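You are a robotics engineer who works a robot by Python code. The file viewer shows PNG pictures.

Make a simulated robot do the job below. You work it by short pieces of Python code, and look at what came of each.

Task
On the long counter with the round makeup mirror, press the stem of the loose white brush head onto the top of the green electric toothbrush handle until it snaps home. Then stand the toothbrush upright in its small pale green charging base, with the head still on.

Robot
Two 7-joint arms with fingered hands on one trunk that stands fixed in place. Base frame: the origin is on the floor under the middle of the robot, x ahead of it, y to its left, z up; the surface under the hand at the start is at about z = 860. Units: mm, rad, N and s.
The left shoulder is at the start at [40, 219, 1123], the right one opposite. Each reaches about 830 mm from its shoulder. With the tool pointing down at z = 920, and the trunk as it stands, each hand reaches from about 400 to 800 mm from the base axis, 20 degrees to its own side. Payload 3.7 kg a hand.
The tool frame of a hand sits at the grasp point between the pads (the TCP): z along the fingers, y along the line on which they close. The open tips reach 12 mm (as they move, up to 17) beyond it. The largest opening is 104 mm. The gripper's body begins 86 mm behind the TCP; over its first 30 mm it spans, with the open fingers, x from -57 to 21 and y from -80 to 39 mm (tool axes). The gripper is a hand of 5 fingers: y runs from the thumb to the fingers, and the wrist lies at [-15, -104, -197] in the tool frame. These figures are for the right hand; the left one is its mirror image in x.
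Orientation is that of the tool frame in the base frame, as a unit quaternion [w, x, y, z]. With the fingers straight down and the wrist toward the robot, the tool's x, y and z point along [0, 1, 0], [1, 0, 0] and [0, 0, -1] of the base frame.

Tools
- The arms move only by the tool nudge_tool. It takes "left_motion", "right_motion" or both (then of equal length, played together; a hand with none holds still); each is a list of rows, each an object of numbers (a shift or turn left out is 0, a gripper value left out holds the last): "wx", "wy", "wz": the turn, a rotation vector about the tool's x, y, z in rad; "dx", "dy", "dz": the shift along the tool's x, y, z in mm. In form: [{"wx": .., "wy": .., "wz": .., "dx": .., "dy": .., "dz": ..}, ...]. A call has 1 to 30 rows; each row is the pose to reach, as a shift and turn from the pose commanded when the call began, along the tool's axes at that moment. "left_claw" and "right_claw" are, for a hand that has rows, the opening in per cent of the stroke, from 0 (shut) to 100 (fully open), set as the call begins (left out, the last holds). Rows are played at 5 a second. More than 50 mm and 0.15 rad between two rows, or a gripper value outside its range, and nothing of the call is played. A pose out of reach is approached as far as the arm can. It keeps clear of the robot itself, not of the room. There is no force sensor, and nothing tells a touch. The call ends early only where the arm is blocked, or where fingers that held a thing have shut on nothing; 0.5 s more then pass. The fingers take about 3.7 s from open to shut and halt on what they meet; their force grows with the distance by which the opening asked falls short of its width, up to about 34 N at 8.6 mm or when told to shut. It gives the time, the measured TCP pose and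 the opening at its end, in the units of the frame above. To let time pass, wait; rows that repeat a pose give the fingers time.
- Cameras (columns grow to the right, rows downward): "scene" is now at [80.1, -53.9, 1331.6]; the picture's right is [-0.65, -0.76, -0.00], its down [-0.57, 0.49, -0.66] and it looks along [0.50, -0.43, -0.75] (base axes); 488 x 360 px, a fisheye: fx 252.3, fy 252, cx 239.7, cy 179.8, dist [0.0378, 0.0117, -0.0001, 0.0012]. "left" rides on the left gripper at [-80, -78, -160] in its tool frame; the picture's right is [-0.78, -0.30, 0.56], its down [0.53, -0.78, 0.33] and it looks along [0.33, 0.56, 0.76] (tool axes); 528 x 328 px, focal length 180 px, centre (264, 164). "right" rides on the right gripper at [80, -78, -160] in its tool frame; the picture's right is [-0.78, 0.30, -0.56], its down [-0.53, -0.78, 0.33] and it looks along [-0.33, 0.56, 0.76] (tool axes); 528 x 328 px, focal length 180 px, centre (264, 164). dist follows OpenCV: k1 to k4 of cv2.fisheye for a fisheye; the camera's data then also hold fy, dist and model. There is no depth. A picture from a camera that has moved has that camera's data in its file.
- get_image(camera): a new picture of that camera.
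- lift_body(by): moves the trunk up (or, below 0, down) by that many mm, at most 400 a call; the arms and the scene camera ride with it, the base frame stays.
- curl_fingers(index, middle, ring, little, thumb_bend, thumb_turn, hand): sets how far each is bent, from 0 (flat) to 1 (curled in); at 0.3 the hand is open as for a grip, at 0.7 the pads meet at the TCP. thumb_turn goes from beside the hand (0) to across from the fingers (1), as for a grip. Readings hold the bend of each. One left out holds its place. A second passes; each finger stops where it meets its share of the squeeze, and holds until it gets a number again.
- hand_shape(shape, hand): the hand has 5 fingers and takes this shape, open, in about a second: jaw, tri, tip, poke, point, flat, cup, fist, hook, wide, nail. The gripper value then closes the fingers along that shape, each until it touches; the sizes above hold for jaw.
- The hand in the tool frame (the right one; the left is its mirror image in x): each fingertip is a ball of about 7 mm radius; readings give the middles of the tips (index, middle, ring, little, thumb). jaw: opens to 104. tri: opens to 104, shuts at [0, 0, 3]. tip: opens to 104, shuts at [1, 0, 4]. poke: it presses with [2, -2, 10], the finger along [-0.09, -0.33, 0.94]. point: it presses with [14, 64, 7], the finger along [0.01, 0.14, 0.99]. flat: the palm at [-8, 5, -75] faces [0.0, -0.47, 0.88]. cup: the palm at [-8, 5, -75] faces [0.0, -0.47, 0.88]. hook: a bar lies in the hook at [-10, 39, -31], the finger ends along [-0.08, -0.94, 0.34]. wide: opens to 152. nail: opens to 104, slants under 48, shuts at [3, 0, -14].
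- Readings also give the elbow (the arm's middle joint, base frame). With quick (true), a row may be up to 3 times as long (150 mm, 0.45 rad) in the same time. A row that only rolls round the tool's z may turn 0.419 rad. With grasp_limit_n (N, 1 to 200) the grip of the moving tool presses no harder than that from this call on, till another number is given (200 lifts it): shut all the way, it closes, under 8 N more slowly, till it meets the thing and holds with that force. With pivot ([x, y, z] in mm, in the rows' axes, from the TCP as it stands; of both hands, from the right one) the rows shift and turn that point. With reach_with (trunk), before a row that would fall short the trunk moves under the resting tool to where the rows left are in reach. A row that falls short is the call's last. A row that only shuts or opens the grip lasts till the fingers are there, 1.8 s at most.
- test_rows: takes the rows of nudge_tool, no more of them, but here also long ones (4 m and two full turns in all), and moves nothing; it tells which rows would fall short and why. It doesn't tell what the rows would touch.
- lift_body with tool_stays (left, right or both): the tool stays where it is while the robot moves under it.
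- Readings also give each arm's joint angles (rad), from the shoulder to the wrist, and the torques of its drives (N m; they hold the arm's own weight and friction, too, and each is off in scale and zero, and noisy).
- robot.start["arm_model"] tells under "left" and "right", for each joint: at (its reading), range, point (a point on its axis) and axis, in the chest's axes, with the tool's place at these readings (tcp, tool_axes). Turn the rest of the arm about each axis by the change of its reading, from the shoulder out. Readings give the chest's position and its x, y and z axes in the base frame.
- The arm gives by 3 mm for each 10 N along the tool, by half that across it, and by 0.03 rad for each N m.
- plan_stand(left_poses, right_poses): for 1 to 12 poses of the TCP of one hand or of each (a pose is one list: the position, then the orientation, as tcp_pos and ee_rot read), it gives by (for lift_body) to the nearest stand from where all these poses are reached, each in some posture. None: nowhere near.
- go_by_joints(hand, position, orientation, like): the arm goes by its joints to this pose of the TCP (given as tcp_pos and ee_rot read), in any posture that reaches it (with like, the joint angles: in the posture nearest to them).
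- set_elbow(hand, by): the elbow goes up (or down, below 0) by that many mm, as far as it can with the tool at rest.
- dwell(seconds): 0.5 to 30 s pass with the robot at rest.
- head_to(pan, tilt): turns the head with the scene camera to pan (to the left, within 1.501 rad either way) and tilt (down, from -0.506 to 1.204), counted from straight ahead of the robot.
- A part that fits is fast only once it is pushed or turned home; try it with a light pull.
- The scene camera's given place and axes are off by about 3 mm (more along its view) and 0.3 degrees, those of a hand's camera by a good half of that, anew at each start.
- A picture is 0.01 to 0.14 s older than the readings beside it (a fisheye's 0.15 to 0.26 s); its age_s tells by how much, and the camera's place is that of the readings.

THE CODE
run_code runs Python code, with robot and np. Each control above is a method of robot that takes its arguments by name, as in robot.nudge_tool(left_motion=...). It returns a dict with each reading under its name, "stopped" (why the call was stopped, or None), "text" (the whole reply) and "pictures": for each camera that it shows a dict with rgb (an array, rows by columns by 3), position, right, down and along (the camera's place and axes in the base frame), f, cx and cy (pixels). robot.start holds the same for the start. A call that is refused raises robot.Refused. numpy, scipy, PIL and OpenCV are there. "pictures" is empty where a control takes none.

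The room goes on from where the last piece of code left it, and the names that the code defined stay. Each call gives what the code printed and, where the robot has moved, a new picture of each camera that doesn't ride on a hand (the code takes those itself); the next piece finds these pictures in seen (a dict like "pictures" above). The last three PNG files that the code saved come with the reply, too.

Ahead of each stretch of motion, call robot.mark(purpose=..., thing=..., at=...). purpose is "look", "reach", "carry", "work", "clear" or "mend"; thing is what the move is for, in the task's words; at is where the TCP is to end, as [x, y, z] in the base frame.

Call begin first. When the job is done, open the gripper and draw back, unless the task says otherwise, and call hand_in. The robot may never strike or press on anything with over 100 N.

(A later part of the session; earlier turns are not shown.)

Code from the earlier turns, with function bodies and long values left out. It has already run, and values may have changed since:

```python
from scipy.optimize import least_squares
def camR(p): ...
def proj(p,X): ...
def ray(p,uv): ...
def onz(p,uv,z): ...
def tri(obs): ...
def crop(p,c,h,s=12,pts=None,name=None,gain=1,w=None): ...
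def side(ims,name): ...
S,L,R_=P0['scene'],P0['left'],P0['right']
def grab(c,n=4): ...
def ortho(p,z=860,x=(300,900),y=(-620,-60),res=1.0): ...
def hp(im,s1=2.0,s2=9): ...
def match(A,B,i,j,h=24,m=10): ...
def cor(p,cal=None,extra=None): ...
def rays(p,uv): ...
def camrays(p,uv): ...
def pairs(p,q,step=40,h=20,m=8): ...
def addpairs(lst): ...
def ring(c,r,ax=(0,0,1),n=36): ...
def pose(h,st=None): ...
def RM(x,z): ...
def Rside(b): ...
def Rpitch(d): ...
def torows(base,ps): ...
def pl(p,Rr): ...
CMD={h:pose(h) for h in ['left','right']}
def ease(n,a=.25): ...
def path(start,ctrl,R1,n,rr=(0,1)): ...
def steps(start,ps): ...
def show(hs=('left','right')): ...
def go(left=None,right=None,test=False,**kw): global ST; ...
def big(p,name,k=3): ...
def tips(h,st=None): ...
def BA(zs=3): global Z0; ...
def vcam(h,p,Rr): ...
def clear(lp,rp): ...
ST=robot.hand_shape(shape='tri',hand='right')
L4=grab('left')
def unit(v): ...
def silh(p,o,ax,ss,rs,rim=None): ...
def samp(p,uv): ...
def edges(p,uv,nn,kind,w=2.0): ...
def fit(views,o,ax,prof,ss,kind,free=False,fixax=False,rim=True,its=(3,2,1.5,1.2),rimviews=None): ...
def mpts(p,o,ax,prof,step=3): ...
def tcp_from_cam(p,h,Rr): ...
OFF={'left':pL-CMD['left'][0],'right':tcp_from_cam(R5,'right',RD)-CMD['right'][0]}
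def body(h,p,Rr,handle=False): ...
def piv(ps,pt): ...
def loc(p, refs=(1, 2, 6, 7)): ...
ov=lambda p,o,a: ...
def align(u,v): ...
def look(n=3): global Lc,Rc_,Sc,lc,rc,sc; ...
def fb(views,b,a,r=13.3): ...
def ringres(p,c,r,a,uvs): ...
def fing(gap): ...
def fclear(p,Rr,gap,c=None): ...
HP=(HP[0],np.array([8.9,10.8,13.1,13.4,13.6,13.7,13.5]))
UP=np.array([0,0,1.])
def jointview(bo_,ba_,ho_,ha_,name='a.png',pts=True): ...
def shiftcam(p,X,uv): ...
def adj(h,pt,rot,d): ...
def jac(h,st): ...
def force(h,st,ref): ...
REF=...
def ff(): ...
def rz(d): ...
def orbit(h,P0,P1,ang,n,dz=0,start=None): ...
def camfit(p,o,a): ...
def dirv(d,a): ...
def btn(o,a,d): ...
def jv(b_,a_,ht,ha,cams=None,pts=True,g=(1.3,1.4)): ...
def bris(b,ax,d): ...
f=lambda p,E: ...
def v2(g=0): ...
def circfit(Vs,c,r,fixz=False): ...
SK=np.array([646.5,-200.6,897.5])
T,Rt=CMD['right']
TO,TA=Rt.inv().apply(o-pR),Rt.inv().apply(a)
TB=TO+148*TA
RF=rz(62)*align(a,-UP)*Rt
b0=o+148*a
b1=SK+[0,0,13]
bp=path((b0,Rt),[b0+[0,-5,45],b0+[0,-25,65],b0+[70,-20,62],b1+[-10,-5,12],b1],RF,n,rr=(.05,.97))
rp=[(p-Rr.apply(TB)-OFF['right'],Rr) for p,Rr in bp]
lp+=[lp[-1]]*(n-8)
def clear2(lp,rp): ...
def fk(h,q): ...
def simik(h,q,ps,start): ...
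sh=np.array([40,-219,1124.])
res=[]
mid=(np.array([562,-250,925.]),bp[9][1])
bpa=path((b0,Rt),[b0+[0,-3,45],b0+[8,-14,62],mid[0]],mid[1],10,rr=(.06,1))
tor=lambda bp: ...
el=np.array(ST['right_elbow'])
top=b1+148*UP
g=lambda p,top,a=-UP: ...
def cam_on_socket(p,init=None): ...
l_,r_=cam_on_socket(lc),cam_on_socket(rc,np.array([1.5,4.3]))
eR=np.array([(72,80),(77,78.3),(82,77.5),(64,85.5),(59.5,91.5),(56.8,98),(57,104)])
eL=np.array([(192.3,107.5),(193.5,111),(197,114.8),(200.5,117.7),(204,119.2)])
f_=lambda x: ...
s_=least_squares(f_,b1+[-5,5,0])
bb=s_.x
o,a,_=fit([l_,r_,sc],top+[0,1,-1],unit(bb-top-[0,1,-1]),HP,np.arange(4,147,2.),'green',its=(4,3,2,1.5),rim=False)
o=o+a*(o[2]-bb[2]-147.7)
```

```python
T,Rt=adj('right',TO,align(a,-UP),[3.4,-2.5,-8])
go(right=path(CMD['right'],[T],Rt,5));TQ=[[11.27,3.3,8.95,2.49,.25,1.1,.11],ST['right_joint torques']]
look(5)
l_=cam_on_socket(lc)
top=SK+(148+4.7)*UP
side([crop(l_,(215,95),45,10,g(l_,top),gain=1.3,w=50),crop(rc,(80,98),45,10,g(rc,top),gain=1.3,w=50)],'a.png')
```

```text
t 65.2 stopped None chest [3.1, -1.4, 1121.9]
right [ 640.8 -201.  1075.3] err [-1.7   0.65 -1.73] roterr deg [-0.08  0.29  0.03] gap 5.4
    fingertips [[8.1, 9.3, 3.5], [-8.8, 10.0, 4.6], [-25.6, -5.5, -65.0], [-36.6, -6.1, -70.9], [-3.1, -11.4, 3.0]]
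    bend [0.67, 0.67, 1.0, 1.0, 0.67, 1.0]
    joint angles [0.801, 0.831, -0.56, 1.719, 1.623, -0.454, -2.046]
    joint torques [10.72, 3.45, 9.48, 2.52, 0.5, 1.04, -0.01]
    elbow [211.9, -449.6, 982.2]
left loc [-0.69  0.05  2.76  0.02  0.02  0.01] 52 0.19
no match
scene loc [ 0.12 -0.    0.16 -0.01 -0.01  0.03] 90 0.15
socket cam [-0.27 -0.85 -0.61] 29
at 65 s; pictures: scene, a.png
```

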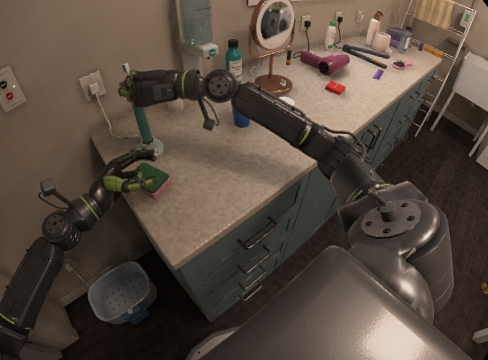

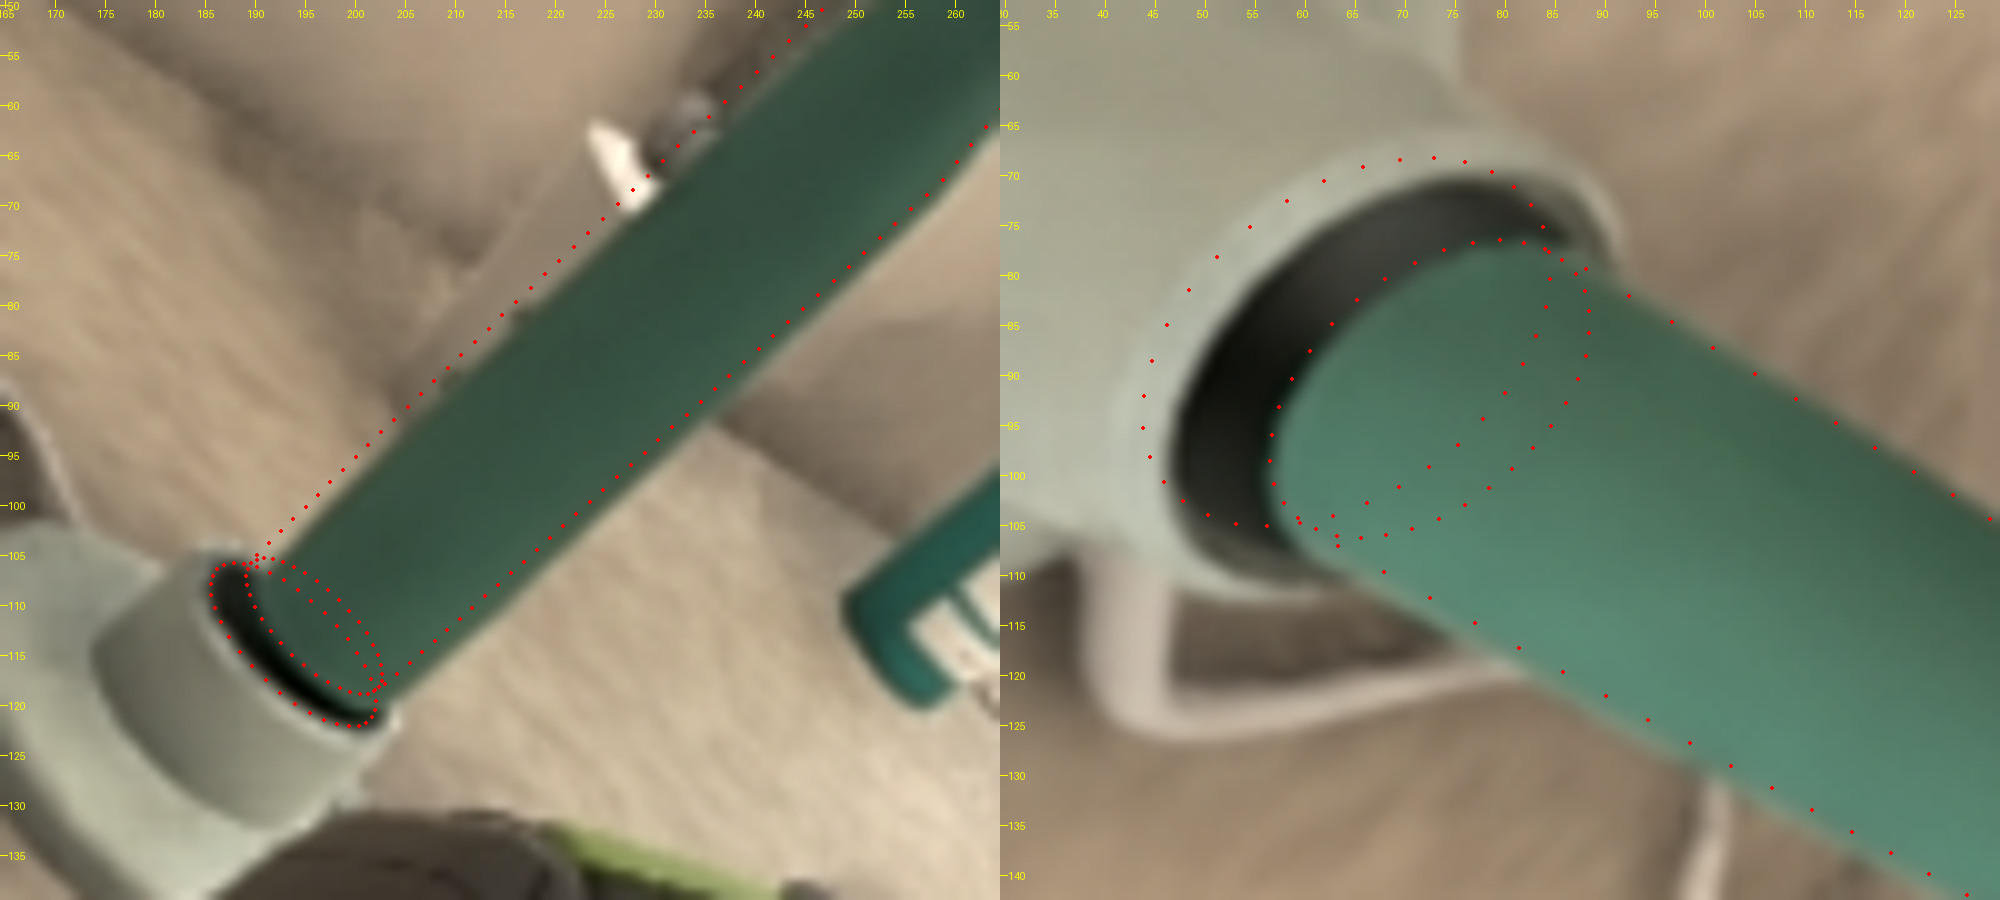

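```python
REF['right']=np.mean(TQ,0)
T,Rt=CMD['right']
go(right=[(T+[1.4,.15,-z],Rt) for z in (1,3.5,7,11,15,19,22,24.5)])
ff();look(5)
l_=cam_on_socket(lc)
top=SK+(148+4-24.5)*UP
def v3():
    side([crop(lc,(230,80),60,8,g(lc,top),gain=1.3,w=75),crop(rc,(110,110),60,7,g(rc,top),gain=1.3,w=55)],'a.png')
v3()
```

```text
t 67.4 stopped None chest [-0.6, -1.1, 1122.9]
right [ 643.3 -202.4 1065.8] err [-0.6  -0.9  13.27] roterr deg [ 0.48 -0.98 -0.3 ] gap 5.2
    fingertips [[8.1, 9.3, 3.5], [-8.8, 10.0, 4.6], [-25.6, -5.5, -65.0], [-36.6, -6.1, -70.9], [-4.5, -13.1, 2.9]]
    bend [0.68, 0.68, 1.0, 1.0, 0.67, 1.0]
    joint angles [0.754, 0.803, -0.531, 1.698, 1.672, -0.436, -2.149]
    joint torques [1.81, 3.44, -2.14, -0.78, 0.03, -1.94, 0.78]
    elbow [208.4, -439.5, 968.6]
F right [  6.31   5.78 -17.64] F left [-5.22  4.3   0.99] gaps 58.3 5.2 [[-9.4, 35.0, 3.7], [8.9, 37.3, 4.0], [25.2, -6.7, -56.6], [37.3, -8.2, -61.6], [0.0, -36.4, 3.5]]
left loc [ 0.24 -0.18  0.95 -0.02  0.05  0.01] 51 0.16
no match
scene loc [-0.22 -0.21 -0.14 -0.02  0.01 -0.  ] 85 0.14
socket cam [ 0.54  1.18 -1.12] 11
at 67 s; pictures: scene, a.png
```

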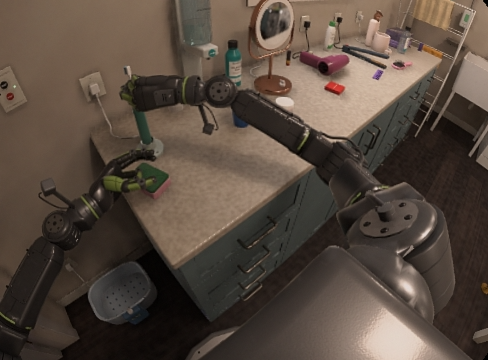

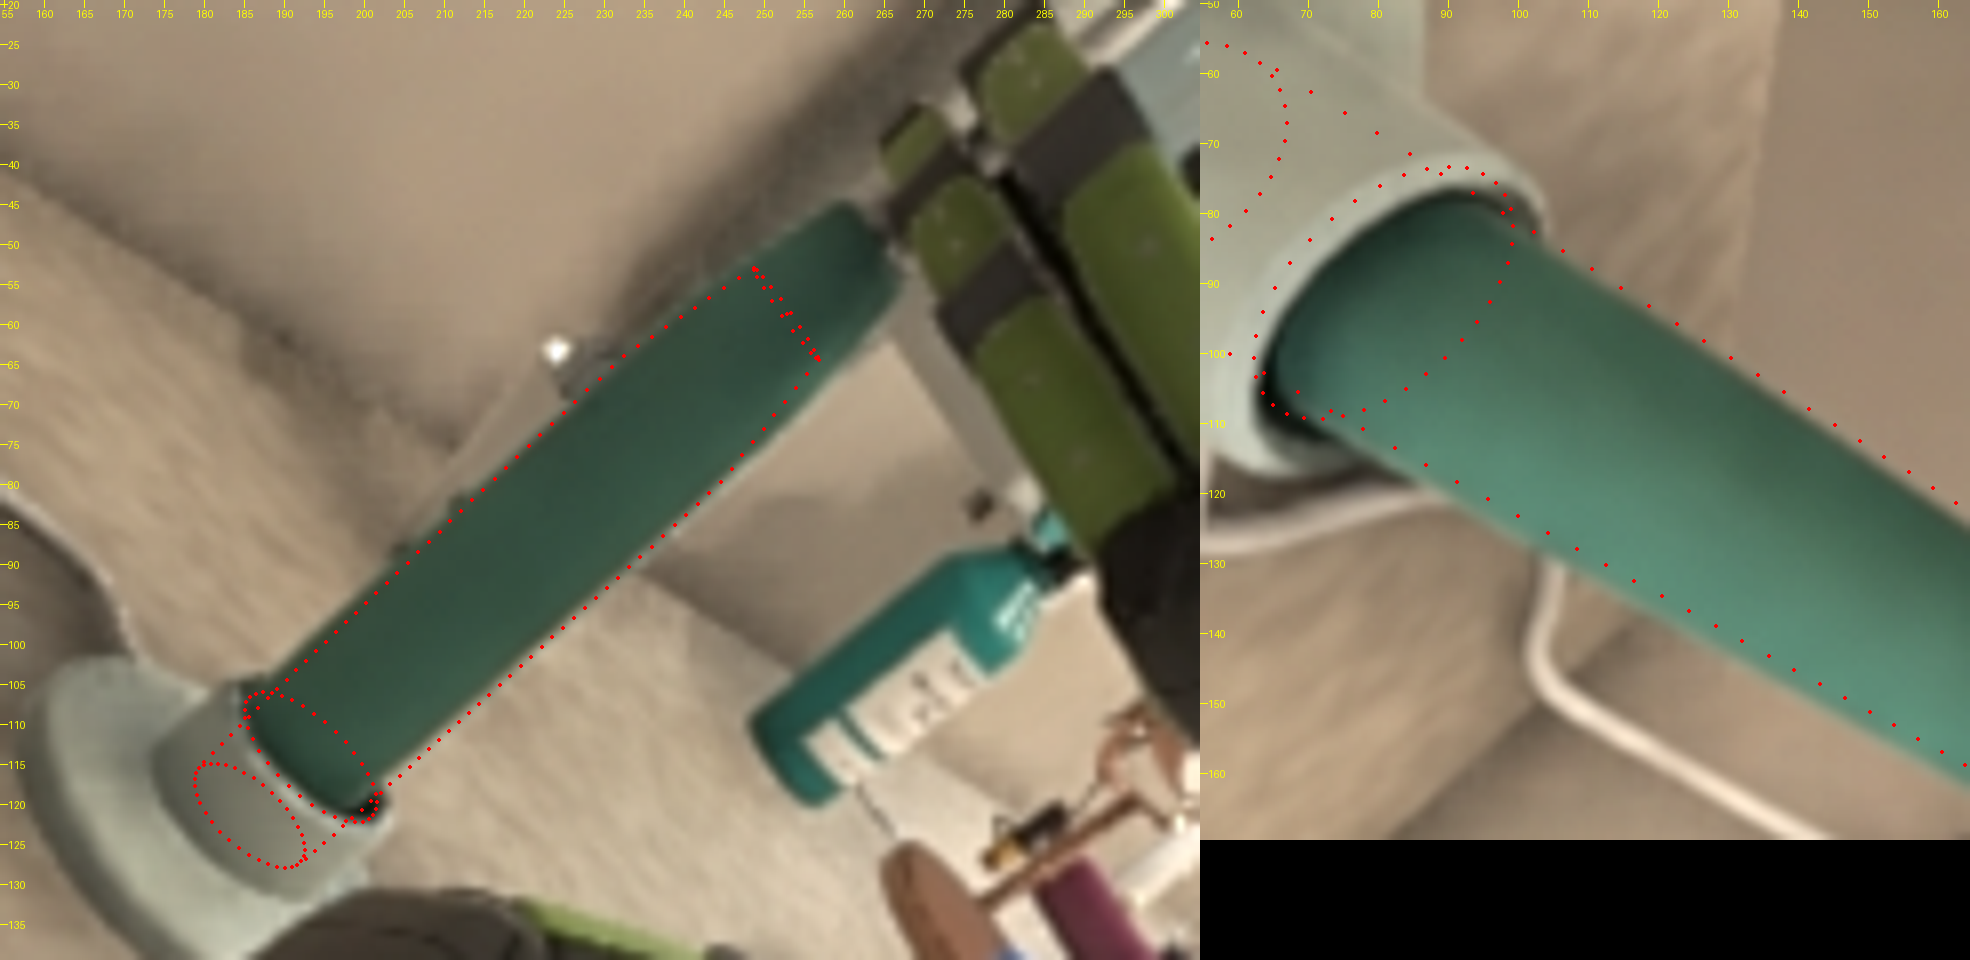

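```python
F1=(lc,rc,sc)
o,a,_=fit([lc,sc],SK+142*UP,-UP,HP,np.arange(2,135,2.),'green',its=(3,2,1.5));print(o-SK,o+148*a-SK)
gg=lambda p:np.vstack([ring(SK-.8*UP,16),ring(SK-2*UP,19.7)])
side([crop(lc,(185,120),24,16,gg(lc),gain=1.5,w=28),crop(rc,(75,90),38,10,gain=1.6,w=42)],'a.png')
side([crop(cor(S),(149,145),18,20,gg(cor(S)),gain=1.5),crop(sc,(149,145),18,20,gg(sc),gain=1.5)],'b.png')
def stretch(p,c,h,s,lo,hi):
    q=dict(p);q['rgb']=np.clip((p['rgb'].astype(float)-lo)*255/(hi-lo),0,255).astype(np.uint8);return crop(q,c,h,s)
side([stretch(cor(L),(338,109),10,30,30,110),stretch(cor(R_),(197,74),10,30,50,130),stretch(cor(L4),(288,143),10,30,20,110)],'c.png')
```

```text
fit o [ 646.54 -203.16 1044.09] ax [  0.27   3.85 -99.93] r [ 8.9 10.8 13.1 13.4 13.6 13.7 13.5] n [131, 84] mad 0.22
[  0.04  -2.56 146.59] [ 0.44  3.13 -1.3 ]
at 67 s; pictures: a.png, b.png, c.png
```

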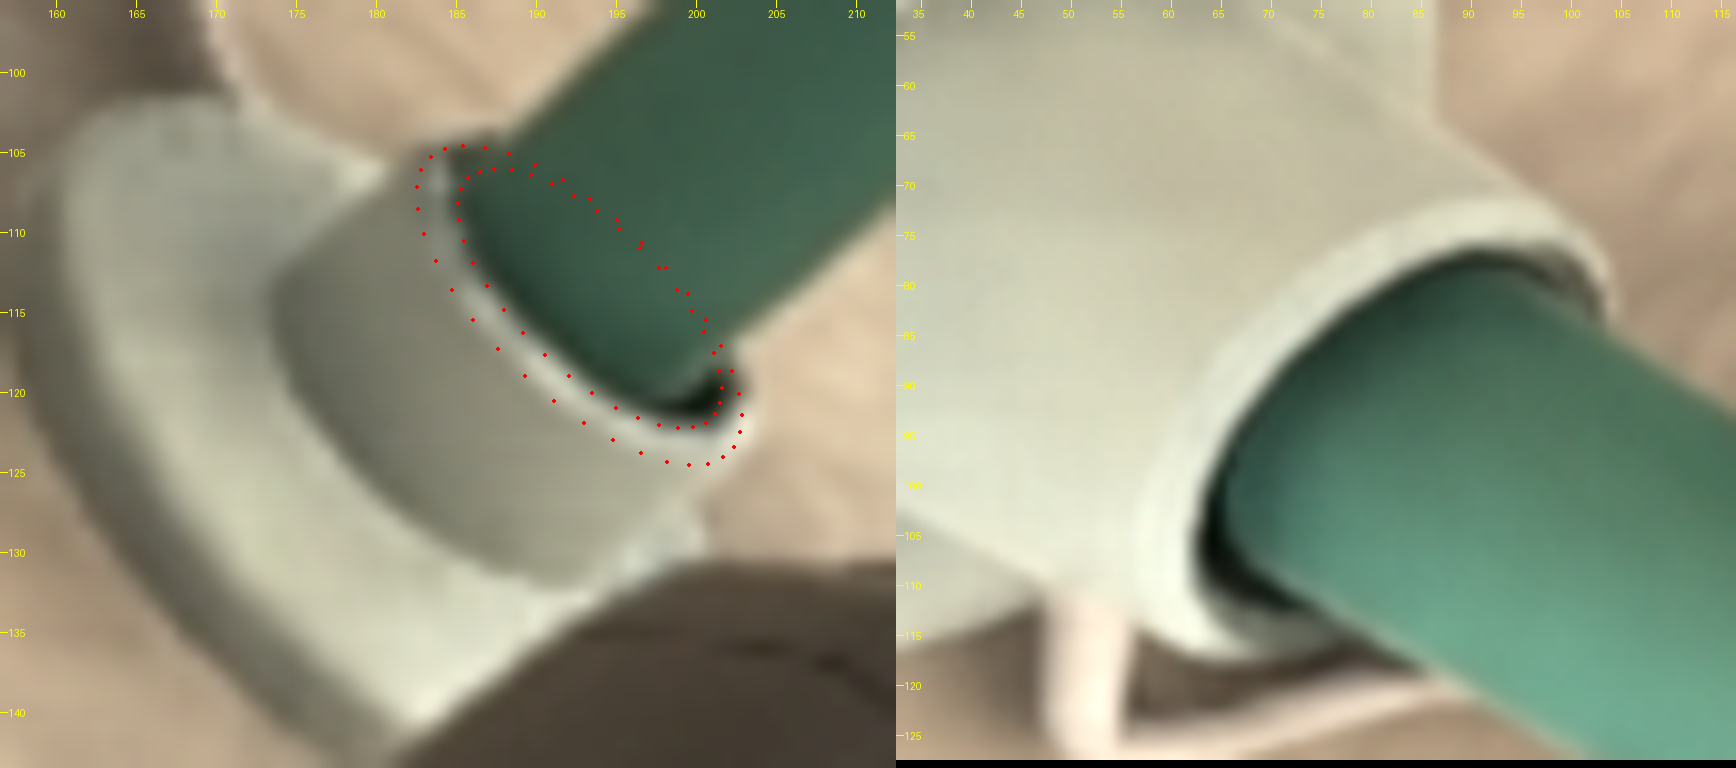

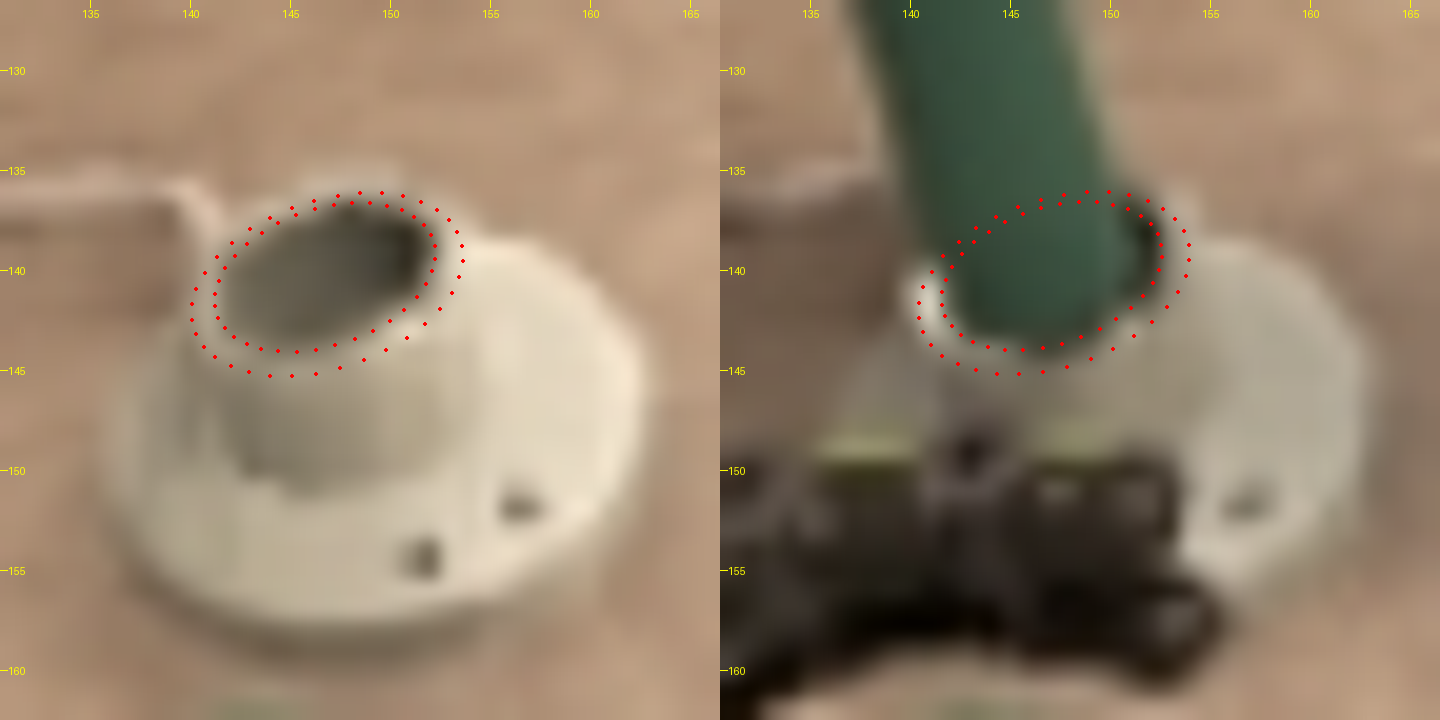

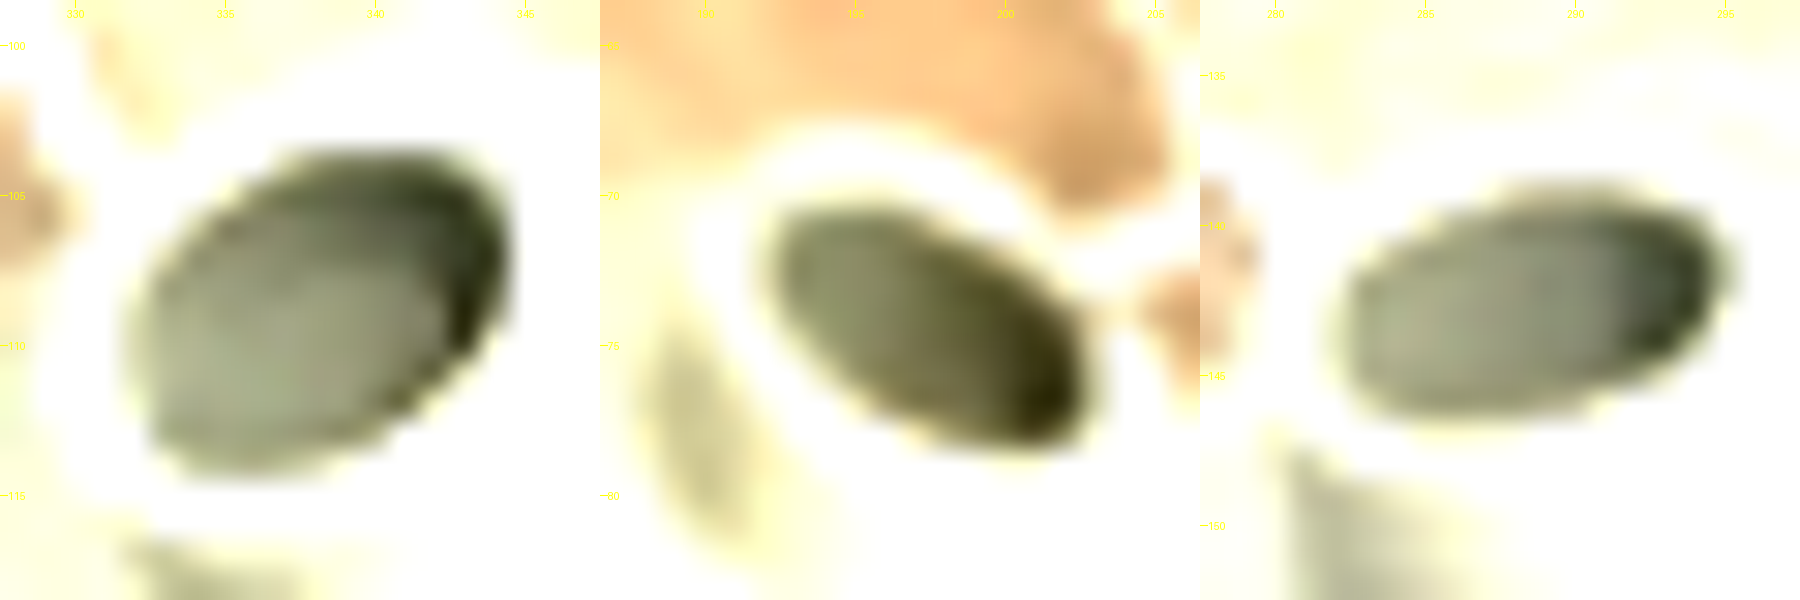

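```python
T,Rt=CMD['right']
robot.mark(purpose='mend',thing='toothbrush into its charging base',at=(T+[-1.2,-1.7,17]).tolist())
go(right=[(T+d,Rt) for d in ([0,0,4],[0,0,9],[-.2,-.3,13],[-.7,-1,15.7],[-1.2,-1.7,17])])
ff();look(5)
def v4():
    side([crop(lc,(192,113),20,18,gg(lc),gain=1.5,w=22),crop(rc,(75,92),32,11,gain=1.6,w=34),crop(sc,(146,136),12,14,gg(sc),gain=1.5)],'a.png')
    o,a,_=fit([lc,sc],SK+(pose('right')[0][2]-24-SK[2])*UP,-UP,HP,np.arange(2,125,2.),'green',its=(3,2,1.5));print('top',o-SK,'foot',o+148*a-SK);return o,a
o,a=v4()
```

```text
t 68.8 stopped None chest [2.6, -1.7, 1121.7]
right [ 642.9 -201.5 1068.5] err [ 0.2   1.7  -1.03] roterr deg [0.08 0.46 0.03] gap 4.9
    fingertips [[9.9, 9.7, 3.9], [-8.8, 10.0, 4.6], [-25.6, -5.5, -65.0], [-36.6, -6.1, -70.9], [-2.9, -12.9, 3.3]]
    bend [0.67, 0.68, 1.0, 1.0, 0.67, 1.0]
    joint angles [0.791, 0.833, -0.564, 1.712, 1.653, -0.443, -2.08]
    joint torques [10.78, 4.36, 8.42, 2.97, 0.28, 1.0, 0.11]
    elbow [211.3, -446.2, 978.2]
F right [-2.19 -0.77 -0.51] F left [-5.65  5.47  1.18] gaps 58.3 4.9 [[-9.4, 35.0, 3.7], [8.9, 37.3, 4.0], [25.2, -6.7, -56.6], [37.3, -8.2, -61.6], [0.0, -36.4, 3.5]]
left loc [ 1.42  0.2   1.55 -0.03  0.03  0.03] 46 0.16
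right loc [-0.53 -1.08 -0.65  0.04 -0.04  0.04] 3 0.32
scene loc [ 0.11  0.06  0.01 -0.01 -0.01  0.02] 84 0.15
fit o [ 647.76 -204.31 1044.07] ax [ -0.75   4.7  -99.89] r [ 8.9 10.8 13.1 13.4 13.6 13.7 13.5] n [119, 79] mad 0.2
top [  1.26  -3.71 146.57] foot [ 0.15  3.25 -1.27]
at 69 s; pictures: scene, a.png
```

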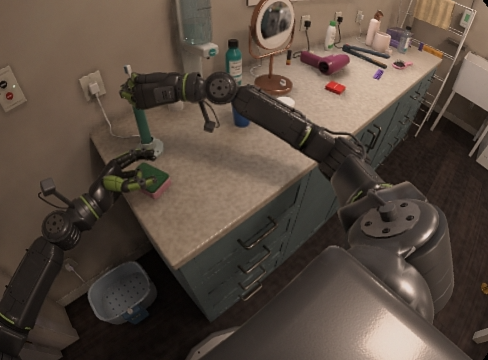

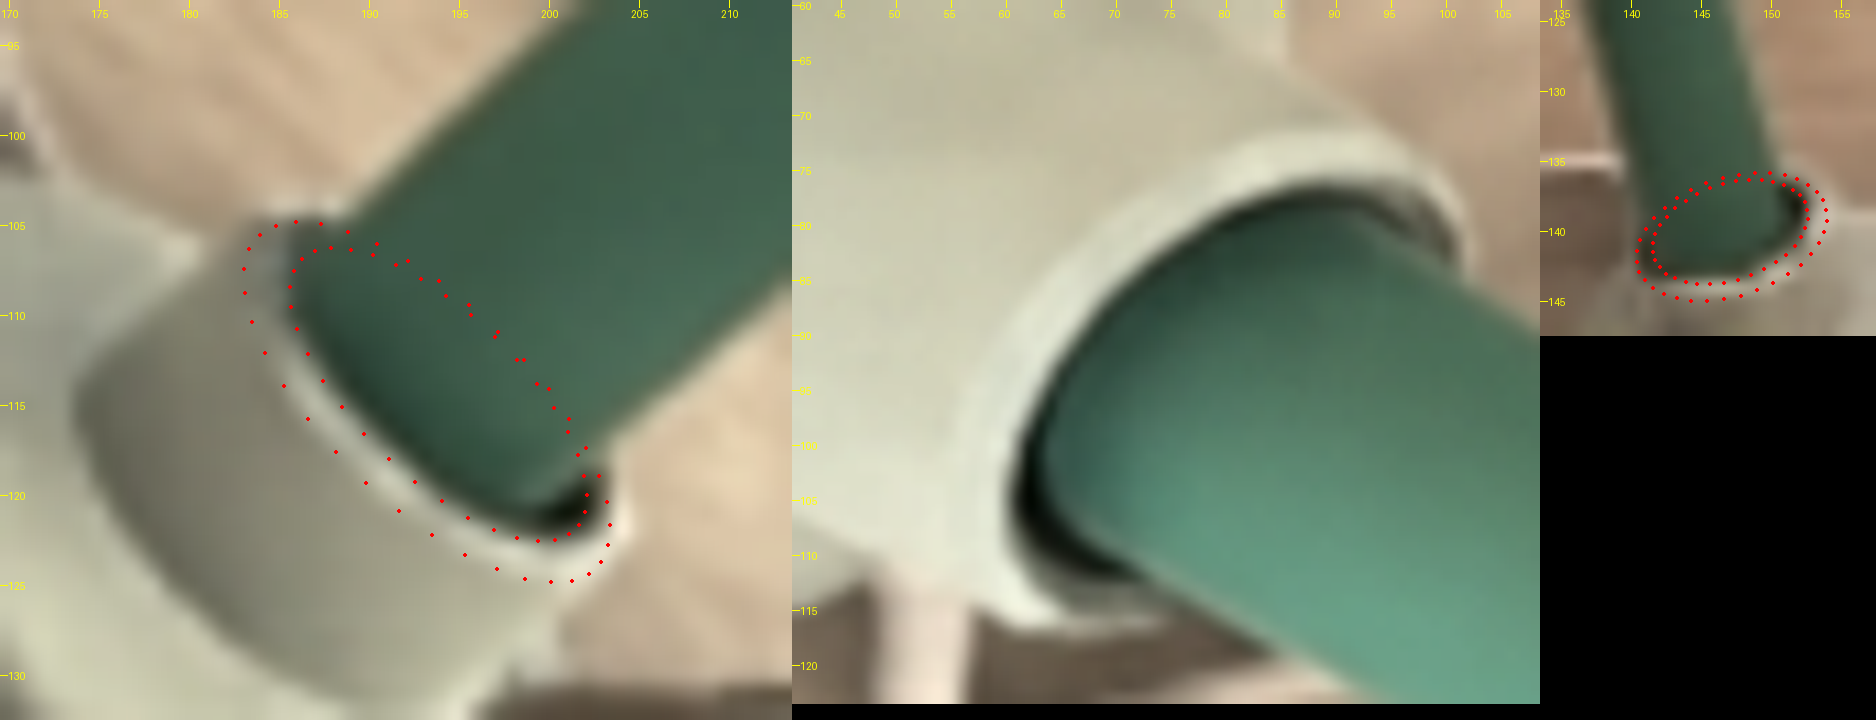

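```python
F2=(lc,rc,sc)
def tie(p,uvs):
    q=dict(p)
    def f_(x): q['position']=p['position']+x;return np.r_[ringres(q,SK-.8*UP,16,UP,np.array(uvs)),x*.3]
    s_=least_squares(f_,np.zeros(3));q['position']=p['position']+s_.x;print('tie',s_.x,s_.fun[:-3]);return q
r_=tie(rc,[(60.3,104),(61.5,97),(65.5,89.5),(72,83),(80,78),(89,75.9),(62,110),(67,112.3),(96,78)])
l_=tie(lc,[(185.6,108.5),(187.5,114),(191,118),(195.5,121.2),(200,122.6),(202.6,121)])
o,a,_=fit([l_,r_,sc],SK+[0,-1,146.5],unit([0,.02,-1]),HP,np.arange(2,138,2.),'green',its=(4,3,2,1.5));print('top',o-SK,'foot',o+148*a-SK)
side([crop(l_,(230,80),50,8,g(l_,o,a),gain=1.3,w=55),crop(r_,(150,135),72,5,g(r_,o,a),gain=1.3,w=105)],'a.png')
```

```text
tie [ 1.9   1.86 -1.18] [ 0.04 -0.09  0.02 -0.14 -0.01  0.3   0.82  0.35  0.99]
tie [ 0.34  0.07 -0.08] [ 0.17  0.19  0.07 -0.1  -0.1   0.41]
fit o [ 646.77 -202.37 1041.56] ax [  0.86   2.49 -99.97] r [ 8.9 10.8 13.1 13.4 13.6 13.7 13.5] n [129, 136, 94] mad 0.29
top [  0.27  -1.77 144.06] foot [ 1.54  1.91 -3.89]
at 69 s; pictures: a.png
```

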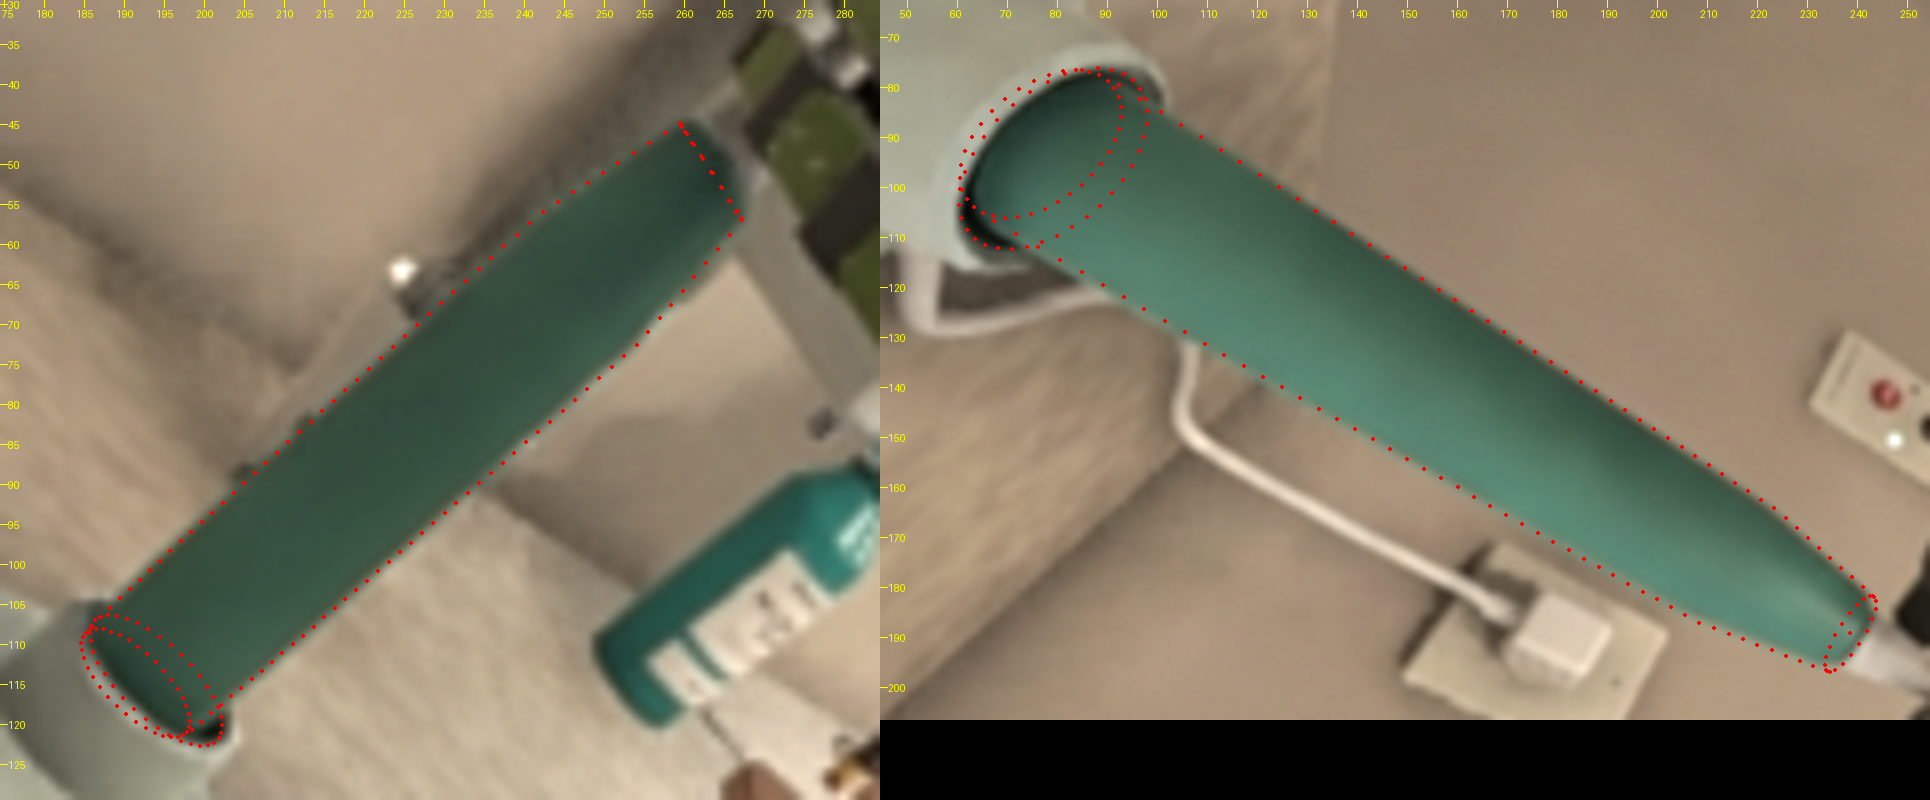

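```python
c0=CMD['right']
T,Rt=adj('right',TO,align([.008,.024,-1],-UP),[-.3,1.8,2.5])
go(right=path(c0,[c0[0]+[0,0,2.5],T],Rt,3))
ff();look(5)
o,a=v4()
```

```text
t 69.6 stopped None chest [2.7, -1.6, 1121.7]
right [ 643.6 -199.6 1071.5] err [ 0.99  1.16 -0.52] roterr deg [-0.09 -0.   -0.23] gap 4.7
    fingertips [[10.1, 9.3, 5.6], [-8.8, 10.0, 4.6], [-25.6, -5.5, -65.0], [-36.6, -6.1, -70.9], [-1.5, -12.5, 2.5]]
    bend [0.67, 0.68, 1.0, 1.0, 0.67, 1.0]
    joint angles [0.819, 0.838, -0.586, 1.717, 1.607, -0.456, -2.04]
    joint torques [10.95, 4.15, 9.08, 2.96, 0.3, 1.02, 0.08]
    elbow [211.7, -445.5, 985.2]
F right [-2.65 -1.16 -0.02] F left [-5.28  4.68  0.82] gaps 58.3 4.7 [[-9.4, 35.0, 3.7], [8.9, 37.3, 4.0], [25.2, -6.7, -56.6], [37.3, -8.2, -61.6], [0.0, -36.4, 3.5]]
left loc [ 1.13  0.09  1.69 -0.05  0.05  0.04] 47 0.21
no match
scene loc [-0.02 -0.    0.05 -0.01 -0.    0.01] 87 0.15
fit o [ 646.72 -201.16 1046.45] ax [ -0.72   1.52 -99.99] r [ 8.9 10.8 13.1 13.4 13.6 13.7 13.5] n [119, 76] mad 0.2
top [  0.22  -0.56 148.95] foot [-0.84  1.68  0.97]
at 70 s; pictures: scene, a.png
```

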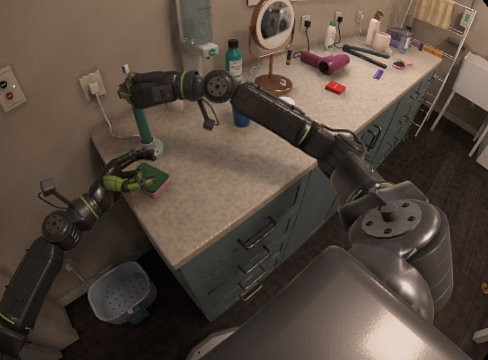

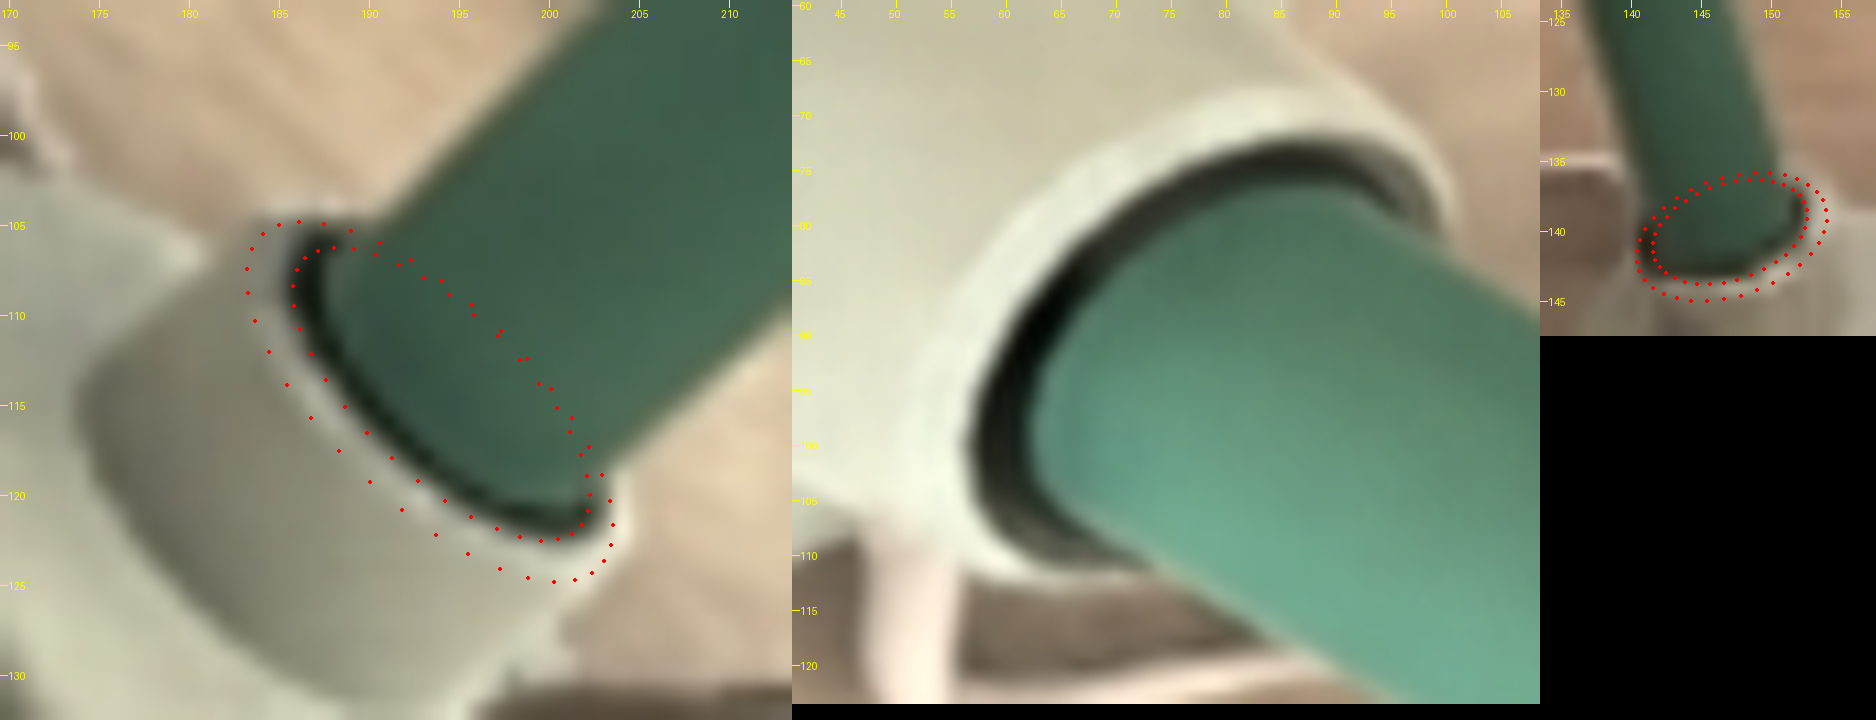

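```python
REF['right']=np.mean([[10.78,4.36,8.42,2.97,.28,1.0,.11],ST['right_joint torques']]+TQ,0)
T,Rt=CMD['right']
robot.mark(purpose='carry',thing='toothbrush into its charging base',at=(T-[0,0,20]).tolist())
go(right=[(T-[0,0,z],Rt) for z in (1,2.5,4.2,6)]);ff()
if force('right',ST,REF['right'])[2]>-2.2:
    go(right=[(T-[0,0,z],Rt) for z in (8.5,12,15.5,18,20)]);ff()
look(5);o,a=v4()
```

```text
t 70.9 stopped None chest [2.7, -1.7, 1121.7]
right [ 644.2 -199.4 1065.6] err [ 1.59  1.36 -0.42] roterr deg [-0.01  0.   -0.15] gap 5.1
    fingertips [[10.8, 9.6, 3.9], [-8.8, 10.0, 4.6], [-25.6, -5.5, -65.0], [-36.6, -6.1, -70.9], [-1.5, -12.5, 2.5]]
    bend [0.67, 0.68, 1.0, 1.0, 0.67, 1.0]
    joint angles [0.801, 0.834, -0.579, 1.712, 1.623, -0.45, -2.066]
    joint torques [10.58, 4.23, 9.14, 3.0, 0.29, 1.14, 0.1]
    elbow [209.5, -446.3, 980.4]
F right [-1.41 -0.83  0.24] F left [-5.42  4.22  1.16] gaps 58.3 5.1 [[-9.4, 35.0, 3.7], [8.9, 37.3, 4.0], [25.2, -6.7, -56.6], [37.3, -8.2, -61.6], [0.0, -36.4, 3.5]]

t 72.2 stopped None chest [2.7, -1.7, 1121.7]
right [ 644.  -199.8 1051.8] err [ 1.39  0.96 -0.22] roterr deg [-0.01  0.   -0.15] gap 5.0
    fingertips [[10.8, 9.6, 3.9], [-8.8, 10.0, 4.6], [-25.6, -5.5, -65.0], [-36.6, -6.1, -70.9], [-1.5, -12.5, 2.5]]
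    bend [0.67, 0.68, 1.0, 1.0, 0.67, 1.0]
    joint angles [0.764, 0.826, -0.569, 1.707, 1.648, -0.44, -2.119]
    joint torques [10.45, 3.51, 9.4, 3.05, 0.39, 1.08, 0.02]
    elbow [206.1, -447.5, 972.1]
F right [-0.9  -0.08  0.41] F left [-5.22  4.55  0.84] gaps 58.3 5.0 [[-9.4, 35.0, 3.7], [8.9, 37.3, 4.0], [25.2, -6.7, -56.6], [37.3, -8.2, -61.6], [0.0, -36.4, 3.5]]
left loc [ 0.9   0.13  1.63 -0.04  0.08  0.04] 44 0.15
right loc [-0.39 -2.13 -0.25  0.02 -0.05  0.05] 12 0.1
scene loc [-0.05  0.14  0.04  0.01  0.   -0.01] 76 0.14
fit o [ 646.96 -201.63 1026.62] ax [ -1.27   1.79 -99.98] r [ 8.9 10.8 13.1 13.4 13.6 13.7 13.5] n [123, 70] mad 0.18
top [  0.46  -1.03 129.12] foot [ -1.42   1.61 -18.85]
at 72 s; pictures: scene, a.png
```

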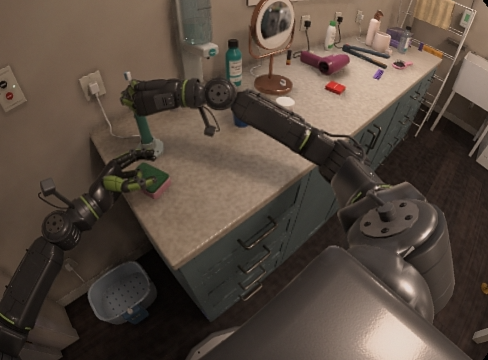

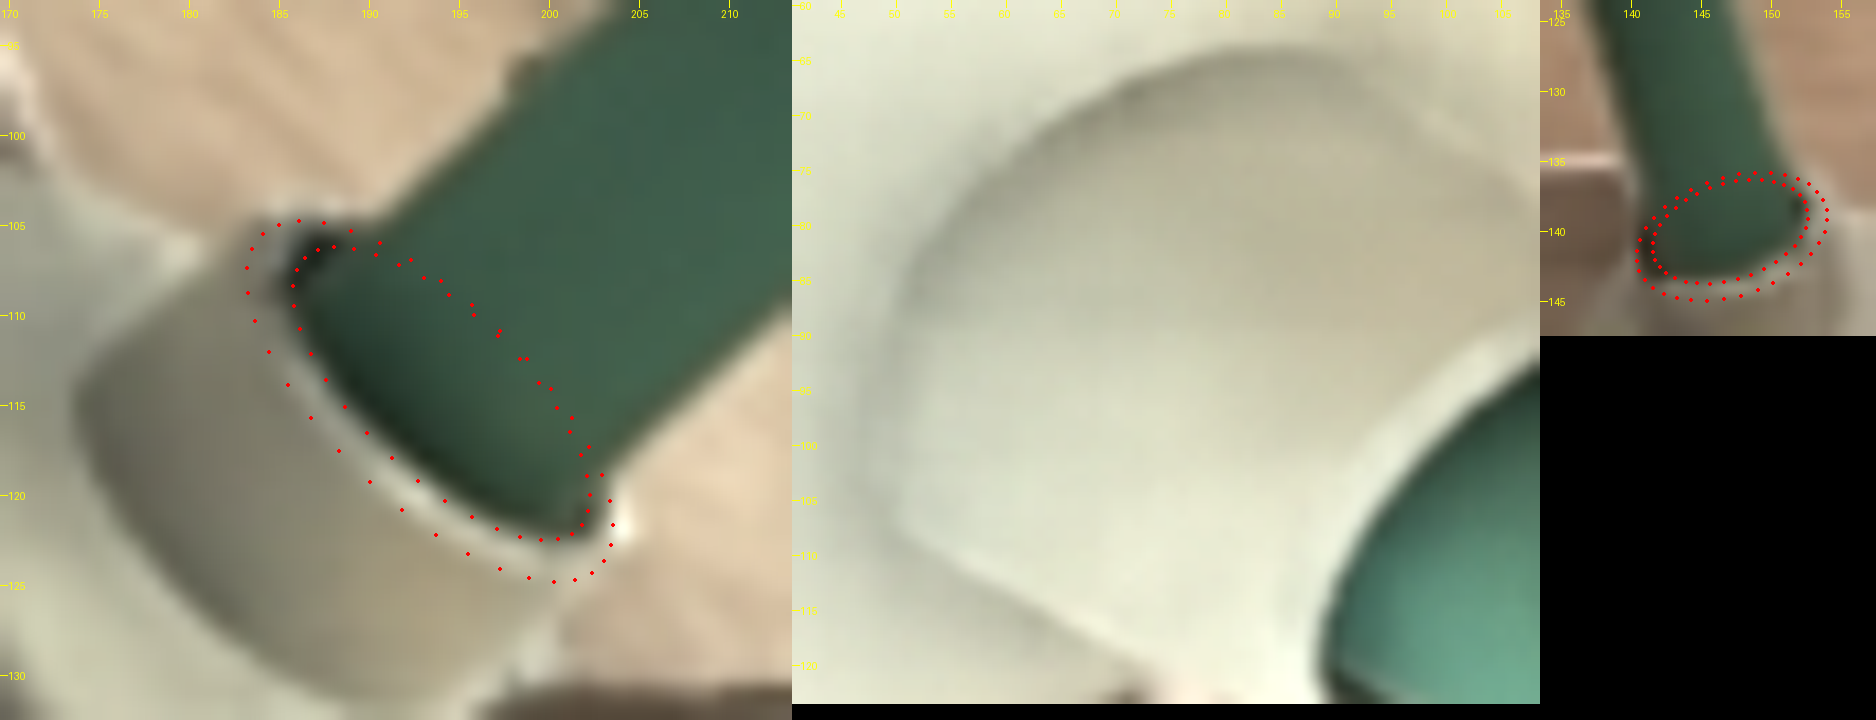

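```python
import inspect
print(CMD['right'][0], CMD['right'][1].as_matrix().round(3))
print(ff())
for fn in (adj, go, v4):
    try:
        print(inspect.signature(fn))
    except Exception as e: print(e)
print(v4())
```

```text
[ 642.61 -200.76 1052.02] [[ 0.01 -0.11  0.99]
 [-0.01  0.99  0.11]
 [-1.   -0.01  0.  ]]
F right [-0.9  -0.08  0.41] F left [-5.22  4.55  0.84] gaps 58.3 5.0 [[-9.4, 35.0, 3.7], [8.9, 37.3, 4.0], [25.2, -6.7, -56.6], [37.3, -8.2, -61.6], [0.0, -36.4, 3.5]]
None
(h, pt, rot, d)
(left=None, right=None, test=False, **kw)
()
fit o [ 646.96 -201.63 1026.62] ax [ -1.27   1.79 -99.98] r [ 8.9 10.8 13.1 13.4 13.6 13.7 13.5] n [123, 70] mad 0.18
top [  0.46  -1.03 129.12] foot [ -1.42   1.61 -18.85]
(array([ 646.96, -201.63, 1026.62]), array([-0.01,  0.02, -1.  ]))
at 72 s; pictures: a.png
```

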